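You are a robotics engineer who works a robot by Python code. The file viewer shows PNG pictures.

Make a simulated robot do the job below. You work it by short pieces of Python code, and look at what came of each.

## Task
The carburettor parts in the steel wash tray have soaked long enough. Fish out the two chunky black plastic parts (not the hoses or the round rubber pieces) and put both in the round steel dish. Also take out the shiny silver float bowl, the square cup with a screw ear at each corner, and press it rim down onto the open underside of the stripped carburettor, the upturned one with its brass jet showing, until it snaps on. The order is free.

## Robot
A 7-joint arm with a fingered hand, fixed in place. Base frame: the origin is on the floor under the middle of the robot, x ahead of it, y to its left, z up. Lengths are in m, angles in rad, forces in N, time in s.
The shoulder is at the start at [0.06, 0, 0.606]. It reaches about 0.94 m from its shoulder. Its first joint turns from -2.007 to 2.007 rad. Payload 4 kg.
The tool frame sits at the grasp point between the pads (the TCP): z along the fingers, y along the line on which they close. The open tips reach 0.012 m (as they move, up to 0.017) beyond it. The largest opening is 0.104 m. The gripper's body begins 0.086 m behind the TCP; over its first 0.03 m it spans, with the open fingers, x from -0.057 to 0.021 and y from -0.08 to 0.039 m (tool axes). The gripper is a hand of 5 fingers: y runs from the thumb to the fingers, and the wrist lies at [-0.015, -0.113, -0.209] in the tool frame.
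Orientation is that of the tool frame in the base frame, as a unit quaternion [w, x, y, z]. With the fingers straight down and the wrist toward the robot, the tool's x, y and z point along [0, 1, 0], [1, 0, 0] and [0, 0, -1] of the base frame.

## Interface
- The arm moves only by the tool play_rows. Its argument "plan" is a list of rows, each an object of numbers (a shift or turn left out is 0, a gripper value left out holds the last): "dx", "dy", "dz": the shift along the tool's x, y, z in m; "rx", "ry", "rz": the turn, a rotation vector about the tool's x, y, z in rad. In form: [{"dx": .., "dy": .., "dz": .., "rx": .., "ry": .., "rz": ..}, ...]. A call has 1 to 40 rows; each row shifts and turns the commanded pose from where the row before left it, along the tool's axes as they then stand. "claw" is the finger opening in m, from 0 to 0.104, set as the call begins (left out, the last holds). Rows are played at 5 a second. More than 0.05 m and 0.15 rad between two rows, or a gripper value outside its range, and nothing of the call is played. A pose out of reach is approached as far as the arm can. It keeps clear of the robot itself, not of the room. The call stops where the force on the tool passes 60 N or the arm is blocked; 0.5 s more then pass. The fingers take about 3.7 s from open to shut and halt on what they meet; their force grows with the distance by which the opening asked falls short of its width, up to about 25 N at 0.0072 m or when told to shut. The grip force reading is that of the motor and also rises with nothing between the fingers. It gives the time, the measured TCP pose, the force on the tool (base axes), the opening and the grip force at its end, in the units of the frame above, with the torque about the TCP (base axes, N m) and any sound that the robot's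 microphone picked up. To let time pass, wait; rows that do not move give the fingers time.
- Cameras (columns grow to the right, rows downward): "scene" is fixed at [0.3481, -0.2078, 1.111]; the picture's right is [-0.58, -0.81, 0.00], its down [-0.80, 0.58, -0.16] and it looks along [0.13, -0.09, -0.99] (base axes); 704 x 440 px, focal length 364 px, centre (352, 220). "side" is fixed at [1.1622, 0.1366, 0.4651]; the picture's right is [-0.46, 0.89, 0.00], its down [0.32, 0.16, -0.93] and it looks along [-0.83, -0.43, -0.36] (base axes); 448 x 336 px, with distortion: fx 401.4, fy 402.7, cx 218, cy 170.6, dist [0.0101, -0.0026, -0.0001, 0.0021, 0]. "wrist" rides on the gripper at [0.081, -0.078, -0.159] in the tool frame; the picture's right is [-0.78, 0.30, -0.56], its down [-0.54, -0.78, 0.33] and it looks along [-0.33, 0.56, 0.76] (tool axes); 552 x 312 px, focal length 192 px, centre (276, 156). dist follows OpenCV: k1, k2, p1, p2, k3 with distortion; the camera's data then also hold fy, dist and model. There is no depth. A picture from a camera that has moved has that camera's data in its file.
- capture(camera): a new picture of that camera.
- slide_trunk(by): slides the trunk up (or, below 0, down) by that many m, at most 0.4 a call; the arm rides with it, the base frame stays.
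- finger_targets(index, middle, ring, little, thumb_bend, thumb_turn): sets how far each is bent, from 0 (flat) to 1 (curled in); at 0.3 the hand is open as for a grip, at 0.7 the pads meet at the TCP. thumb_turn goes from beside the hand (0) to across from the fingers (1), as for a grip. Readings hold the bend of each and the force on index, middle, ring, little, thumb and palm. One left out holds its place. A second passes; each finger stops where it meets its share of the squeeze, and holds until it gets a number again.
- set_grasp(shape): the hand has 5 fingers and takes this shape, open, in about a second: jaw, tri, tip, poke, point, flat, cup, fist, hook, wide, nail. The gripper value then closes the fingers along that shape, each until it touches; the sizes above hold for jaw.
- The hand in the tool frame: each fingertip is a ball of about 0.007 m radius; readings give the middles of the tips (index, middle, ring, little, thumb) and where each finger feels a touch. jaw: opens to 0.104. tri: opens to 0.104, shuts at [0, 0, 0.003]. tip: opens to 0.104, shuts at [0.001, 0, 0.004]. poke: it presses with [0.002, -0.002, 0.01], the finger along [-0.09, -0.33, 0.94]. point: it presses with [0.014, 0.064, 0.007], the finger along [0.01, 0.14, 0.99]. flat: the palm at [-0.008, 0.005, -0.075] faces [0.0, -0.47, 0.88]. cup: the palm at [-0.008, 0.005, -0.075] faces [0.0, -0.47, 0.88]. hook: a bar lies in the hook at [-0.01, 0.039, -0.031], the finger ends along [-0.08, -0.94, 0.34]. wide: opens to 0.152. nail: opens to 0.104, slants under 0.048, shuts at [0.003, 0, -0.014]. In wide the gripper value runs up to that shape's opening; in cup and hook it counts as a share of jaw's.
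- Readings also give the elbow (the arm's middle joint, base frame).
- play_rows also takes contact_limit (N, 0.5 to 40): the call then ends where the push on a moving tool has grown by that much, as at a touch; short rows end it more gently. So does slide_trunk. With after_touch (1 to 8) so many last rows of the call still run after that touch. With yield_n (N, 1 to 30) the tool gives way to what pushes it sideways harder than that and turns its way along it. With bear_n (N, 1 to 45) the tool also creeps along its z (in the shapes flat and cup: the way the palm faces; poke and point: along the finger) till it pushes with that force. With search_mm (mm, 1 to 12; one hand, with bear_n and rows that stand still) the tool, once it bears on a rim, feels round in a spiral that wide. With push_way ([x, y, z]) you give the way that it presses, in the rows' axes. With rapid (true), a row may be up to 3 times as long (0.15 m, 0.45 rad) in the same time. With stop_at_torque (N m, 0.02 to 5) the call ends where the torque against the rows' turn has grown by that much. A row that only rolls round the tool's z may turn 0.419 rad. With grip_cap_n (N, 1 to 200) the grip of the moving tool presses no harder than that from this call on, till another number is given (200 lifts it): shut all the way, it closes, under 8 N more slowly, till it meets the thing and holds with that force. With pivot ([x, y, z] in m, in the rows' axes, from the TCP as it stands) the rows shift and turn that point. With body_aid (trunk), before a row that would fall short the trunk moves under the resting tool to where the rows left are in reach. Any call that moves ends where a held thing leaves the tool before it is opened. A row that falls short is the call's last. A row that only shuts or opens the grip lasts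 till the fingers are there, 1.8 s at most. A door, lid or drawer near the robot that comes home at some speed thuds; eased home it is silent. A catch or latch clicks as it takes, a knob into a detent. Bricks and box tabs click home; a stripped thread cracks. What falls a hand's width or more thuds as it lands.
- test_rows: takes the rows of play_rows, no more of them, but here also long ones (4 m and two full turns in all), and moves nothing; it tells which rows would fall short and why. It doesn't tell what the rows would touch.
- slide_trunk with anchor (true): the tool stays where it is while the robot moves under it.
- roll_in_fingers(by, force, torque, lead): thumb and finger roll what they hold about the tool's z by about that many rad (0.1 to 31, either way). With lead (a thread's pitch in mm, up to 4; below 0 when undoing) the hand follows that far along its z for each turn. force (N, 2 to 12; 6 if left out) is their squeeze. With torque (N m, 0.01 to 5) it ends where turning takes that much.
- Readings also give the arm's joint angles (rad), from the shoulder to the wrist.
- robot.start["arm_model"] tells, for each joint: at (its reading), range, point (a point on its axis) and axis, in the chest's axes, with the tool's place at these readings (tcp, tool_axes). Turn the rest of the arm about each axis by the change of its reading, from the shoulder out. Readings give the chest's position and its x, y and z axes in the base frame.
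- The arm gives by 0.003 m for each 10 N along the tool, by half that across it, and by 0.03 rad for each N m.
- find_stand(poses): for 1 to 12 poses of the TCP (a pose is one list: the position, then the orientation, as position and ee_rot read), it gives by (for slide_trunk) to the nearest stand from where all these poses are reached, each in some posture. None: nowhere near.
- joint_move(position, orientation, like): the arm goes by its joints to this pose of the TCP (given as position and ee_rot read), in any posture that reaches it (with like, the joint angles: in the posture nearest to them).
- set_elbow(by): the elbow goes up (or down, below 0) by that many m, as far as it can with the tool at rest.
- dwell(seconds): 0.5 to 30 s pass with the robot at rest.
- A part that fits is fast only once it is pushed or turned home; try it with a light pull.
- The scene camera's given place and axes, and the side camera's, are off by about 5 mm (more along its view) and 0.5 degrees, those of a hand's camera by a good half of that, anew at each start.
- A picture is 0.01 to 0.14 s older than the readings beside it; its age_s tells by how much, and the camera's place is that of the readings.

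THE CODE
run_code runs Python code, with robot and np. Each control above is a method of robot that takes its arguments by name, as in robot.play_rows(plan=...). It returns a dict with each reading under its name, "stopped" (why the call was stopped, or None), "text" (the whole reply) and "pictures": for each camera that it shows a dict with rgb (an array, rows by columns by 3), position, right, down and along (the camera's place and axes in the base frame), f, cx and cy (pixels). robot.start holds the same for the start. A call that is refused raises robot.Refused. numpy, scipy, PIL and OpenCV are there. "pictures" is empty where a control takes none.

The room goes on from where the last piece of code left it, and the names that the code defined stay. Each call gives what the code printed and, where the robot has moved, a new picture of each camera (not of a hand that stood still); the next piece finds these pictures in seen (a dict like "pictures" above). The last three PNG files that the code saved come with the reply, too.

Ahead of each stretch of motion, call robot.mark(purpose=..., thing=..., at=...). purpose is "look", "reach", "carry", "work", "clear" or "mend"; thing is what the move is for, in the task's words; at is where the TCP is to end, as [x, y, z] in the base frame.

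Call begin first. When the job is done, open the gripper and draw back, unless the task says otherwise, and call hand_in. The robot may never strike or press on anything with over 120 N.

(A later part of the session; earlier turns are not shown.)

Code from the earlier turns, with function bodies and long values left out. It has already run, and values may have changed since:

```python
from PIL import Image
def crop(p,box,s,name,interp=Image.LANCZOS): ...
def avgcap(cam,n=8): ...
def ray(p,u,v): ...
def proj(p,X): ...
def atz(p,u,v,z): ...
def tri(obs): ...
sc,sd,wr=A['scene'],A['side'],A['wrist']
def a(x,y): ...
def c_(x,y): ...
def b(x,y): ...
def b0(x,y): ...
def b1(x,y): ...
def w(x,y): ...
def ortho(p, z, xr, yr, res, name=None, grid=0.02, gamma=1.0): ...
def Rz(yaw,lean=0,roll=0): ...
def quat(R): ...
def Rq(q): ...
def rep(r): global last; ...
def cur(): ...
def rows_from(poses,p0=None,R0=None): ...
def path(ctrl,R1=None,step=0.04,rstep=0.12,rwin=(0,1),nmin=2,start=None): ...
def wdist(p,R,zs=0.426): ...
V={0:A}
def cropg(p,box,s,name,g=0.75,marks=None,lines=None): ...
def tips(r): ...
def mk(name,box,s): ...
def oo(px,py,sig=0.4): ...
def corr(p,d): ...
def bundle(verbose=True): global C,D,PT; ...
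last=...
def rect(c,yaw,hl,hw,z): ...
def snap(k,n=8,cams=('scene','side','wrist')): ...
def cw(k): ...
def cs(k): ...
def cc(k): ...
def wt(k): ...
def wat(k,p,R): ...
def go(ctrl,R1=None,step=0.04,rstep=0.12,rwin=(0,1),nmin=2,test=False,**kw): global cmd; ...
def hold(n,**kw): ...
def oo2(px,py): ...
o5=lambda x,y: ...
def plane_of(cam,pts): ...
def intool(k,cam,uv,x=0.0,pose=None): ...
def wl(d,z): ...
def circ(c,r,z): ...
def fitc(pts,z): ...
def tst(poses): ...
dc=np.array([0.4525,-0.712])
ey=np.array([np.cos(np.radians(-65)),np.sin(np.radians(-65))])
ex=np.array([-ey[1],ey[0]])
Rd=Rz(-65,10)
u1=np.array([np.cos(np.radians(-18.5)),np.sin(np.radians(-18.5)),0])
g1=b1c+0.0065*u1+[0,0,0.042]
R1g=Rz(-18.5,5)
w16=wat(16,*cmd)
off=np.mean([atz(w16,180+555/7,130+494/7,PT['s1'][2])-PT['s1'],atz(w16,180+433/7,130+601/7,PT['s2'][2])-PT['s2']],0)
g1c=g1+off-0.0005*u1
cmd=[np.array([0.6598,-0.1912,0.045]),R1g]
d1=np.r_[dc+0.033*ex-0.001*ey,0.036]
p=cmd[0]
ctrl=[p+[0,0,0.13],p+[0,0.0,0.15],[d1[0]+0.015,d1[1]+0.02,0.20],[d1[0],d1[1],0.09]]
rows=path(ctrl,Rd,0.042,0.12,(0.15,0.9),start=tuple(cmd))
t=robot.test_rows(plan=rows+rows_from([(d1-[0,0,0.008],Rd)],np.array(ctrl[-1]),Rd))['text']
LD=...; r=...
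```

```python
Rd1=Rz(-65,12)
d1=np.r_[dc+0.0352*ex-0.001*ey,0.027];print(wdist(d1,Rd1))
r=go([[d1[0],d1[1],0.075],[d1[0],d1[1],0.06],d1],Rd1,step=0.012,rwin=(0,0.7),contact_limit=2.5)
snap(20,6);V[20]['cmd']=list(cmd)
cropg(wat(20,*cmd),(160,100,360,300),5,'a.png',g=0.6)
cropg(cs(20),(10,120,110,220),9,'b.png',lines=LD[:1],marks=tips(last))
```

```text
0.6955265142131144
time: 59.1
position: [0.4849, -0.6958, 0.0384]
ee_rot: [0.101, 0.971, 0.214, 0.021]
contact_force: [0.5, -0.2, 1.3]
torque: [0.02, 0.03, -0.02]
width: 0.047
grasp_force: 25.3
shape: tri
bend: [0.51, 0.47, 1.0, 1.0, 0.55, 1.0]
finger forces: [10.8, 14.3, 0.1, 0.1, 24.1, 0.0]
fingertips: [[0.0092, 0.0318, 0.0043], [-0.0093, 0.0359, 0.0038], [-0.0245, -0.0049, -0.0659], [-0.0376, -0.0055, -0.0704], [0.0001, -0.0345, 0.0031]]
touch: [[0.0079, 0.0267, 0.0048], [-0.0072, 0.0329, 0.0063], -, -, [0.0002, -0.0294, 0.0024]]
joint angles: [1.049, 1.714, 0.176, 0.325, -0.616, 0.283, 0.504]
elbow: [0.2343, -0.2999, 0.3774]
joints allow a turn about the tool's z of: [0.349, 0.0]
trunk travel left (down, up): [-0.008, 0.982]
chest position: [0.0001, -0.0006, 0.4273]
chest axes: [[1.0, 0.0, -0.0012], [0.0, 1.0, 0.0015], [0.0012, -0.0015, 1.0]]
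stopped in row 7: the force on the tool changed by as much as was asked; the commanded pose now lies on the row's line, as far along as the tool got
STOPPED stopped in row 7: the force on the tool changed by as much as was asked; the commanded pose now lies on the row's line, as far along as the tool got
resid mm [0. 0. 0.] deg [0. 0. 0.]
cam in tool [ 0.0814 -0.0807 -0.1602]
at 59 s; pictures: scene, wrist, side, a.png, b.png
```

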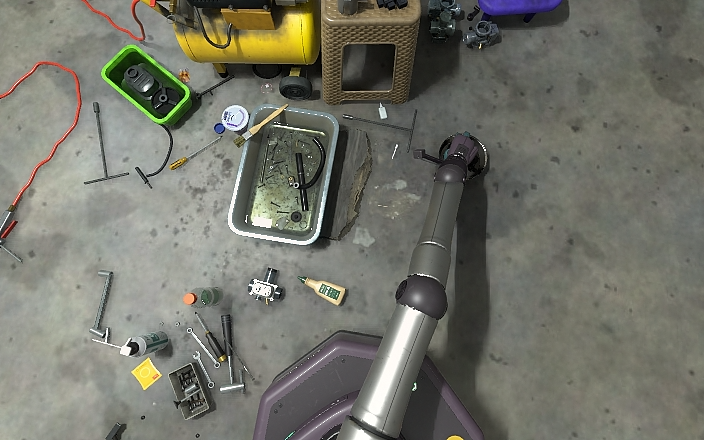

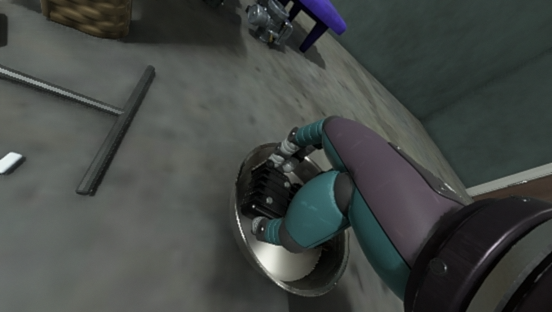

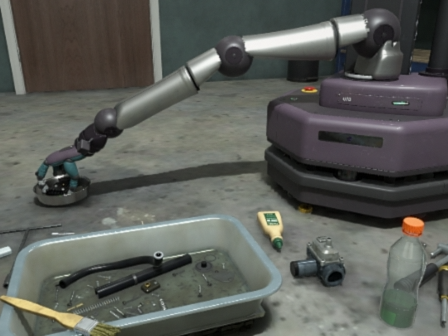

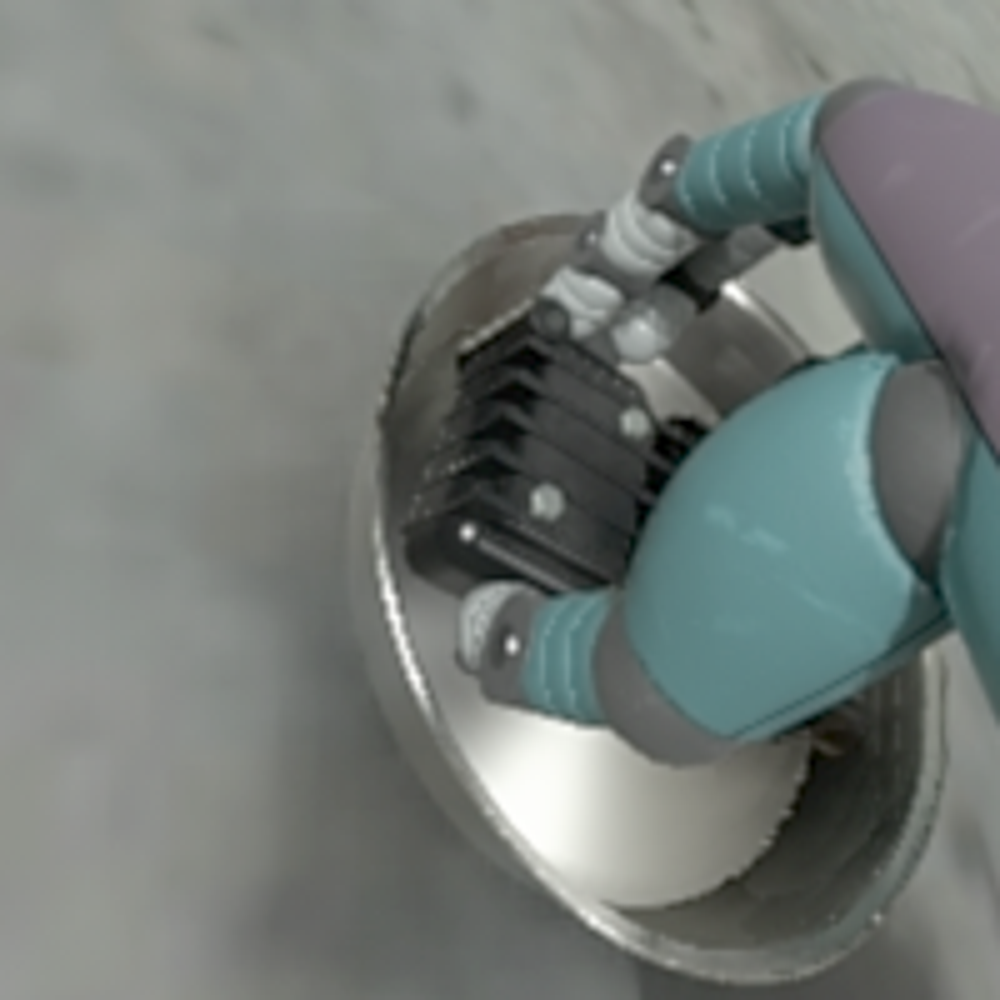

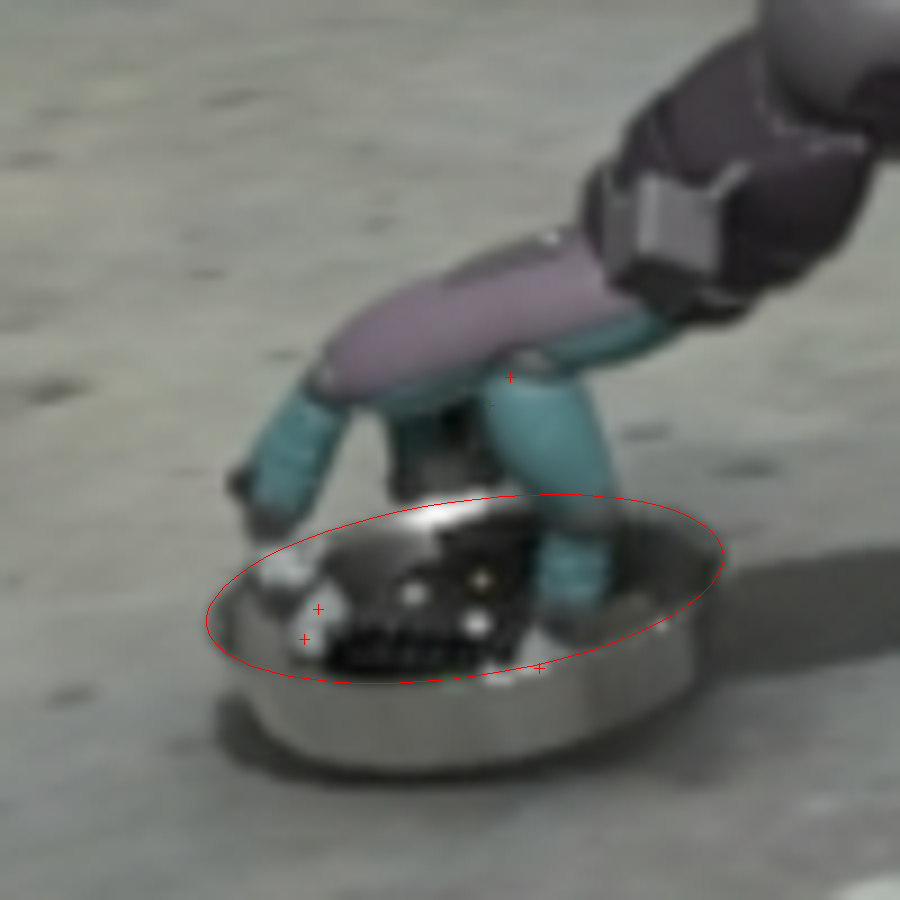

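```python
endp=[0.38,-0.50,0.24]
robot.mark(purpose="clear",thing="second chunky black plastic part",at=endp)
cmd=[cur()[0],Rd1];p=cmd[0]
rows=path([p+[0,0,0.12],p+[0,0,0.17],endp],None,0.04,start=tuple(cmd));print(path.ps.round(3))
r=rep(robot.play_rows(plan=[{'dz':0.}]*6+rows,claw=0.069))
snap(21,6)
ortho(cc(21),0.035,(0.36,0.55),(-0.81,-0.62),0.00025,'a.png',gamma=0.6)
ims=[cropg(cs(21),(22,160,102,220),8,None,g=0.6),cropg(cs(21),(280,228,360,288),8,None),cropg(cc(21),(228,255,308,315),8,None,g=1),cropg(sc,(228,255,308,315),8,None,g=1)]
M=Image.new('RGB',(1280,960))
for i,im in enumerate(ims): M.paste(im,(i%2*640,i//2*480))
M.save('b.png')
df=np.abs(V[21]['scene']['rgb'].astype(int)-sc['rgb']).max(2);Image.fromarray(np.clip(df*3,0,255).astype(np.uint8)).resize((1408,880)).save('c.png')
```

```text
[[ 0.485 -0.696  0.051]
 [ 0.485 -0.695  0.078]
 [ 0.483 -0.693  0.116]
 [ 0.478 -0.683  0.153]
 [ 0.467 -0.662  0.183]
 [ 0.451 -0.633  0.203]
 [ 0.434 -0.601  0.217]
 [ 0.416 -0.568  0.226]
 [ 0.398 -0.535  0.234]
 [ 0.386 -0.511  0.238]
 [ 0.38  -0.5    0.24 ]]
time: 64.1
position: [0.3815, -0.4961, 0.2389]
ee_rot: [0.102, 0.971, 0.214, 0.021]
contact_force: [0.0, 0.0, 0.2]
torque: [-0.01, 0.04, -0.01]
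width: 0.0713
grasp_force: 0.0
shape: tri
bend: [0.43, 0.43, 0.95, 0.96, 0.43, 0.99]
finger forces: [0.0, 0.0, 0.0, 0.1, 0.0, 0.0]
fingertips: [[0.0089, 0.043, 0.0039], [-0.0087, 0.0409, 0.0044], [-0.0249, -0.0066, -0.0563], [-0.0359, -0.0085, -0.0622], [-0.0001, -0.0425, 0.003]]
joint angles: [0.623, 0.742, -0.466, 1.796, -0.433, -0.204, 0.761]
elbow: [0.2527, -0.1373, 0.6886]
joints allow a turn about the tool's z of: [3.142, -6.109]
trunk travel left (down, up): [-0.008, 0.982]
chest position: [0.0001, -0.0003, 0.4273]
chest axes: [[1.0, 0.0, -0.0011], [0.0, 1.0, 0.0007], [0.0011, -0.0007, 1.0]]
cam in tool [ 0.0809 -0.0773 -0.1621]
at 64 s; pictures: scene, wrist, side, a.png, b.png, c.png
```

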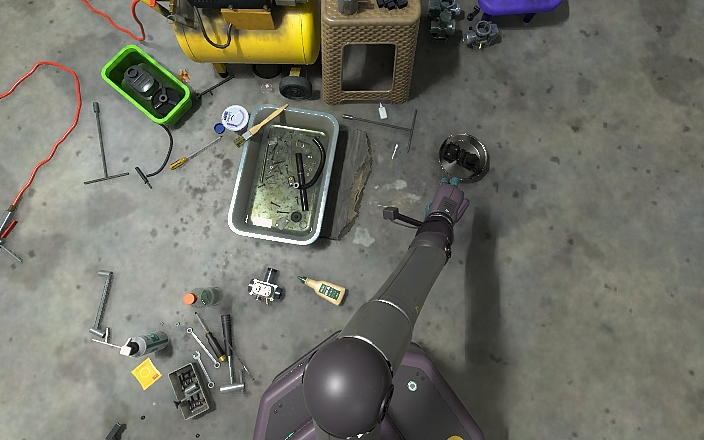

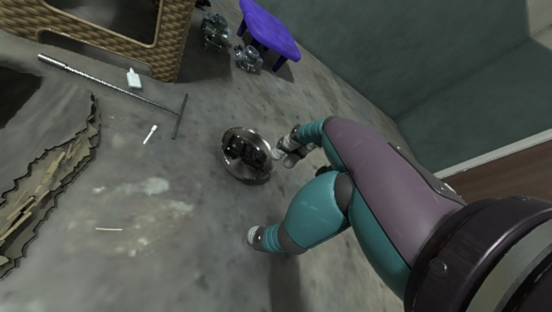

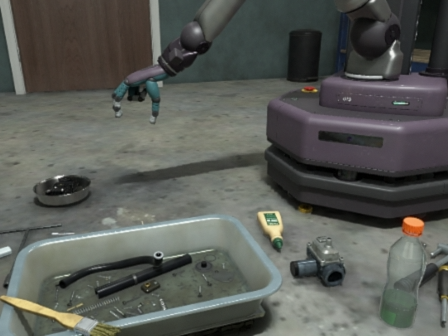

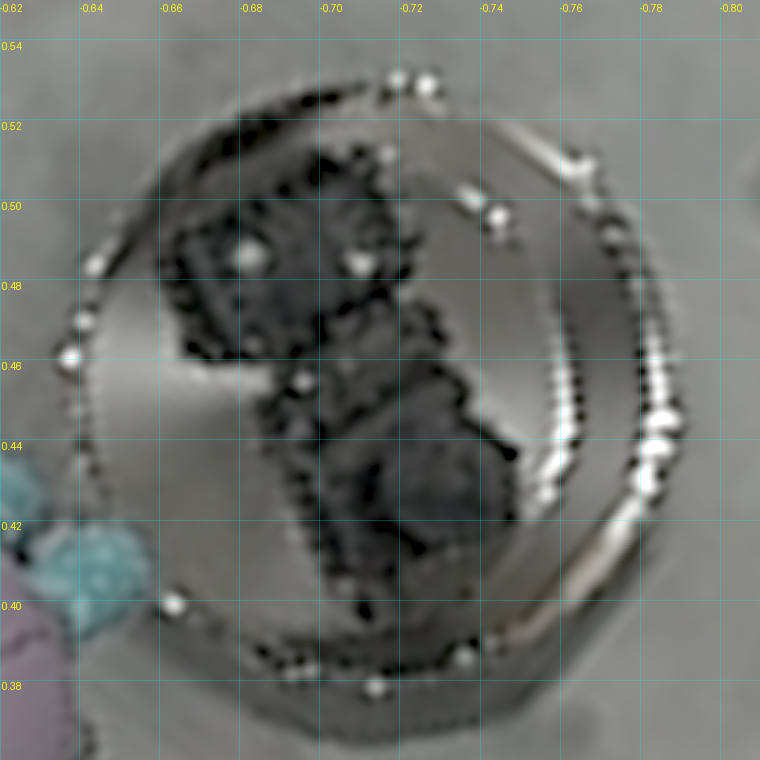

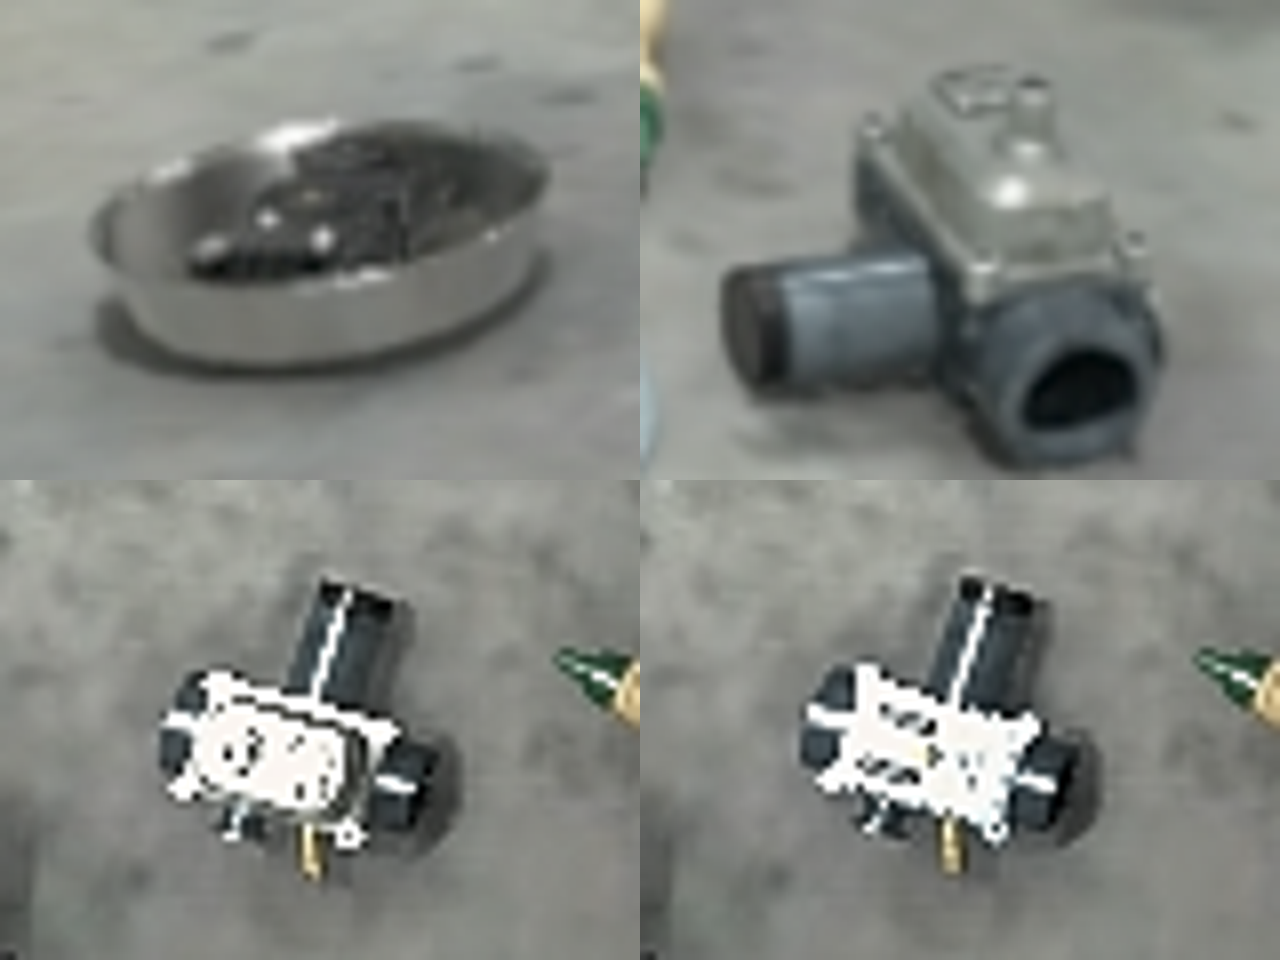

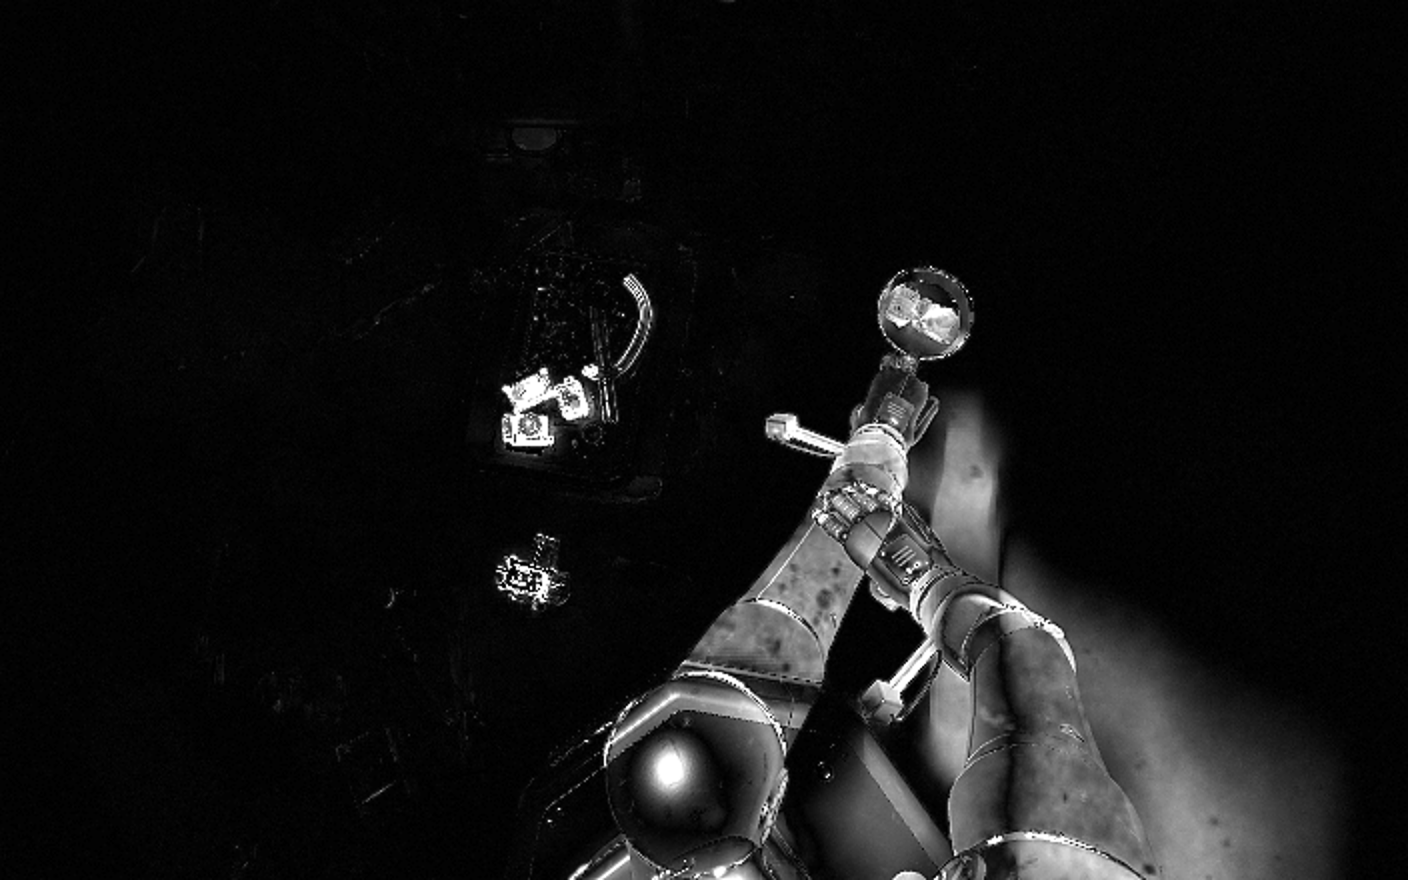

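Request:
hand_in()

```text
Handed in.
```

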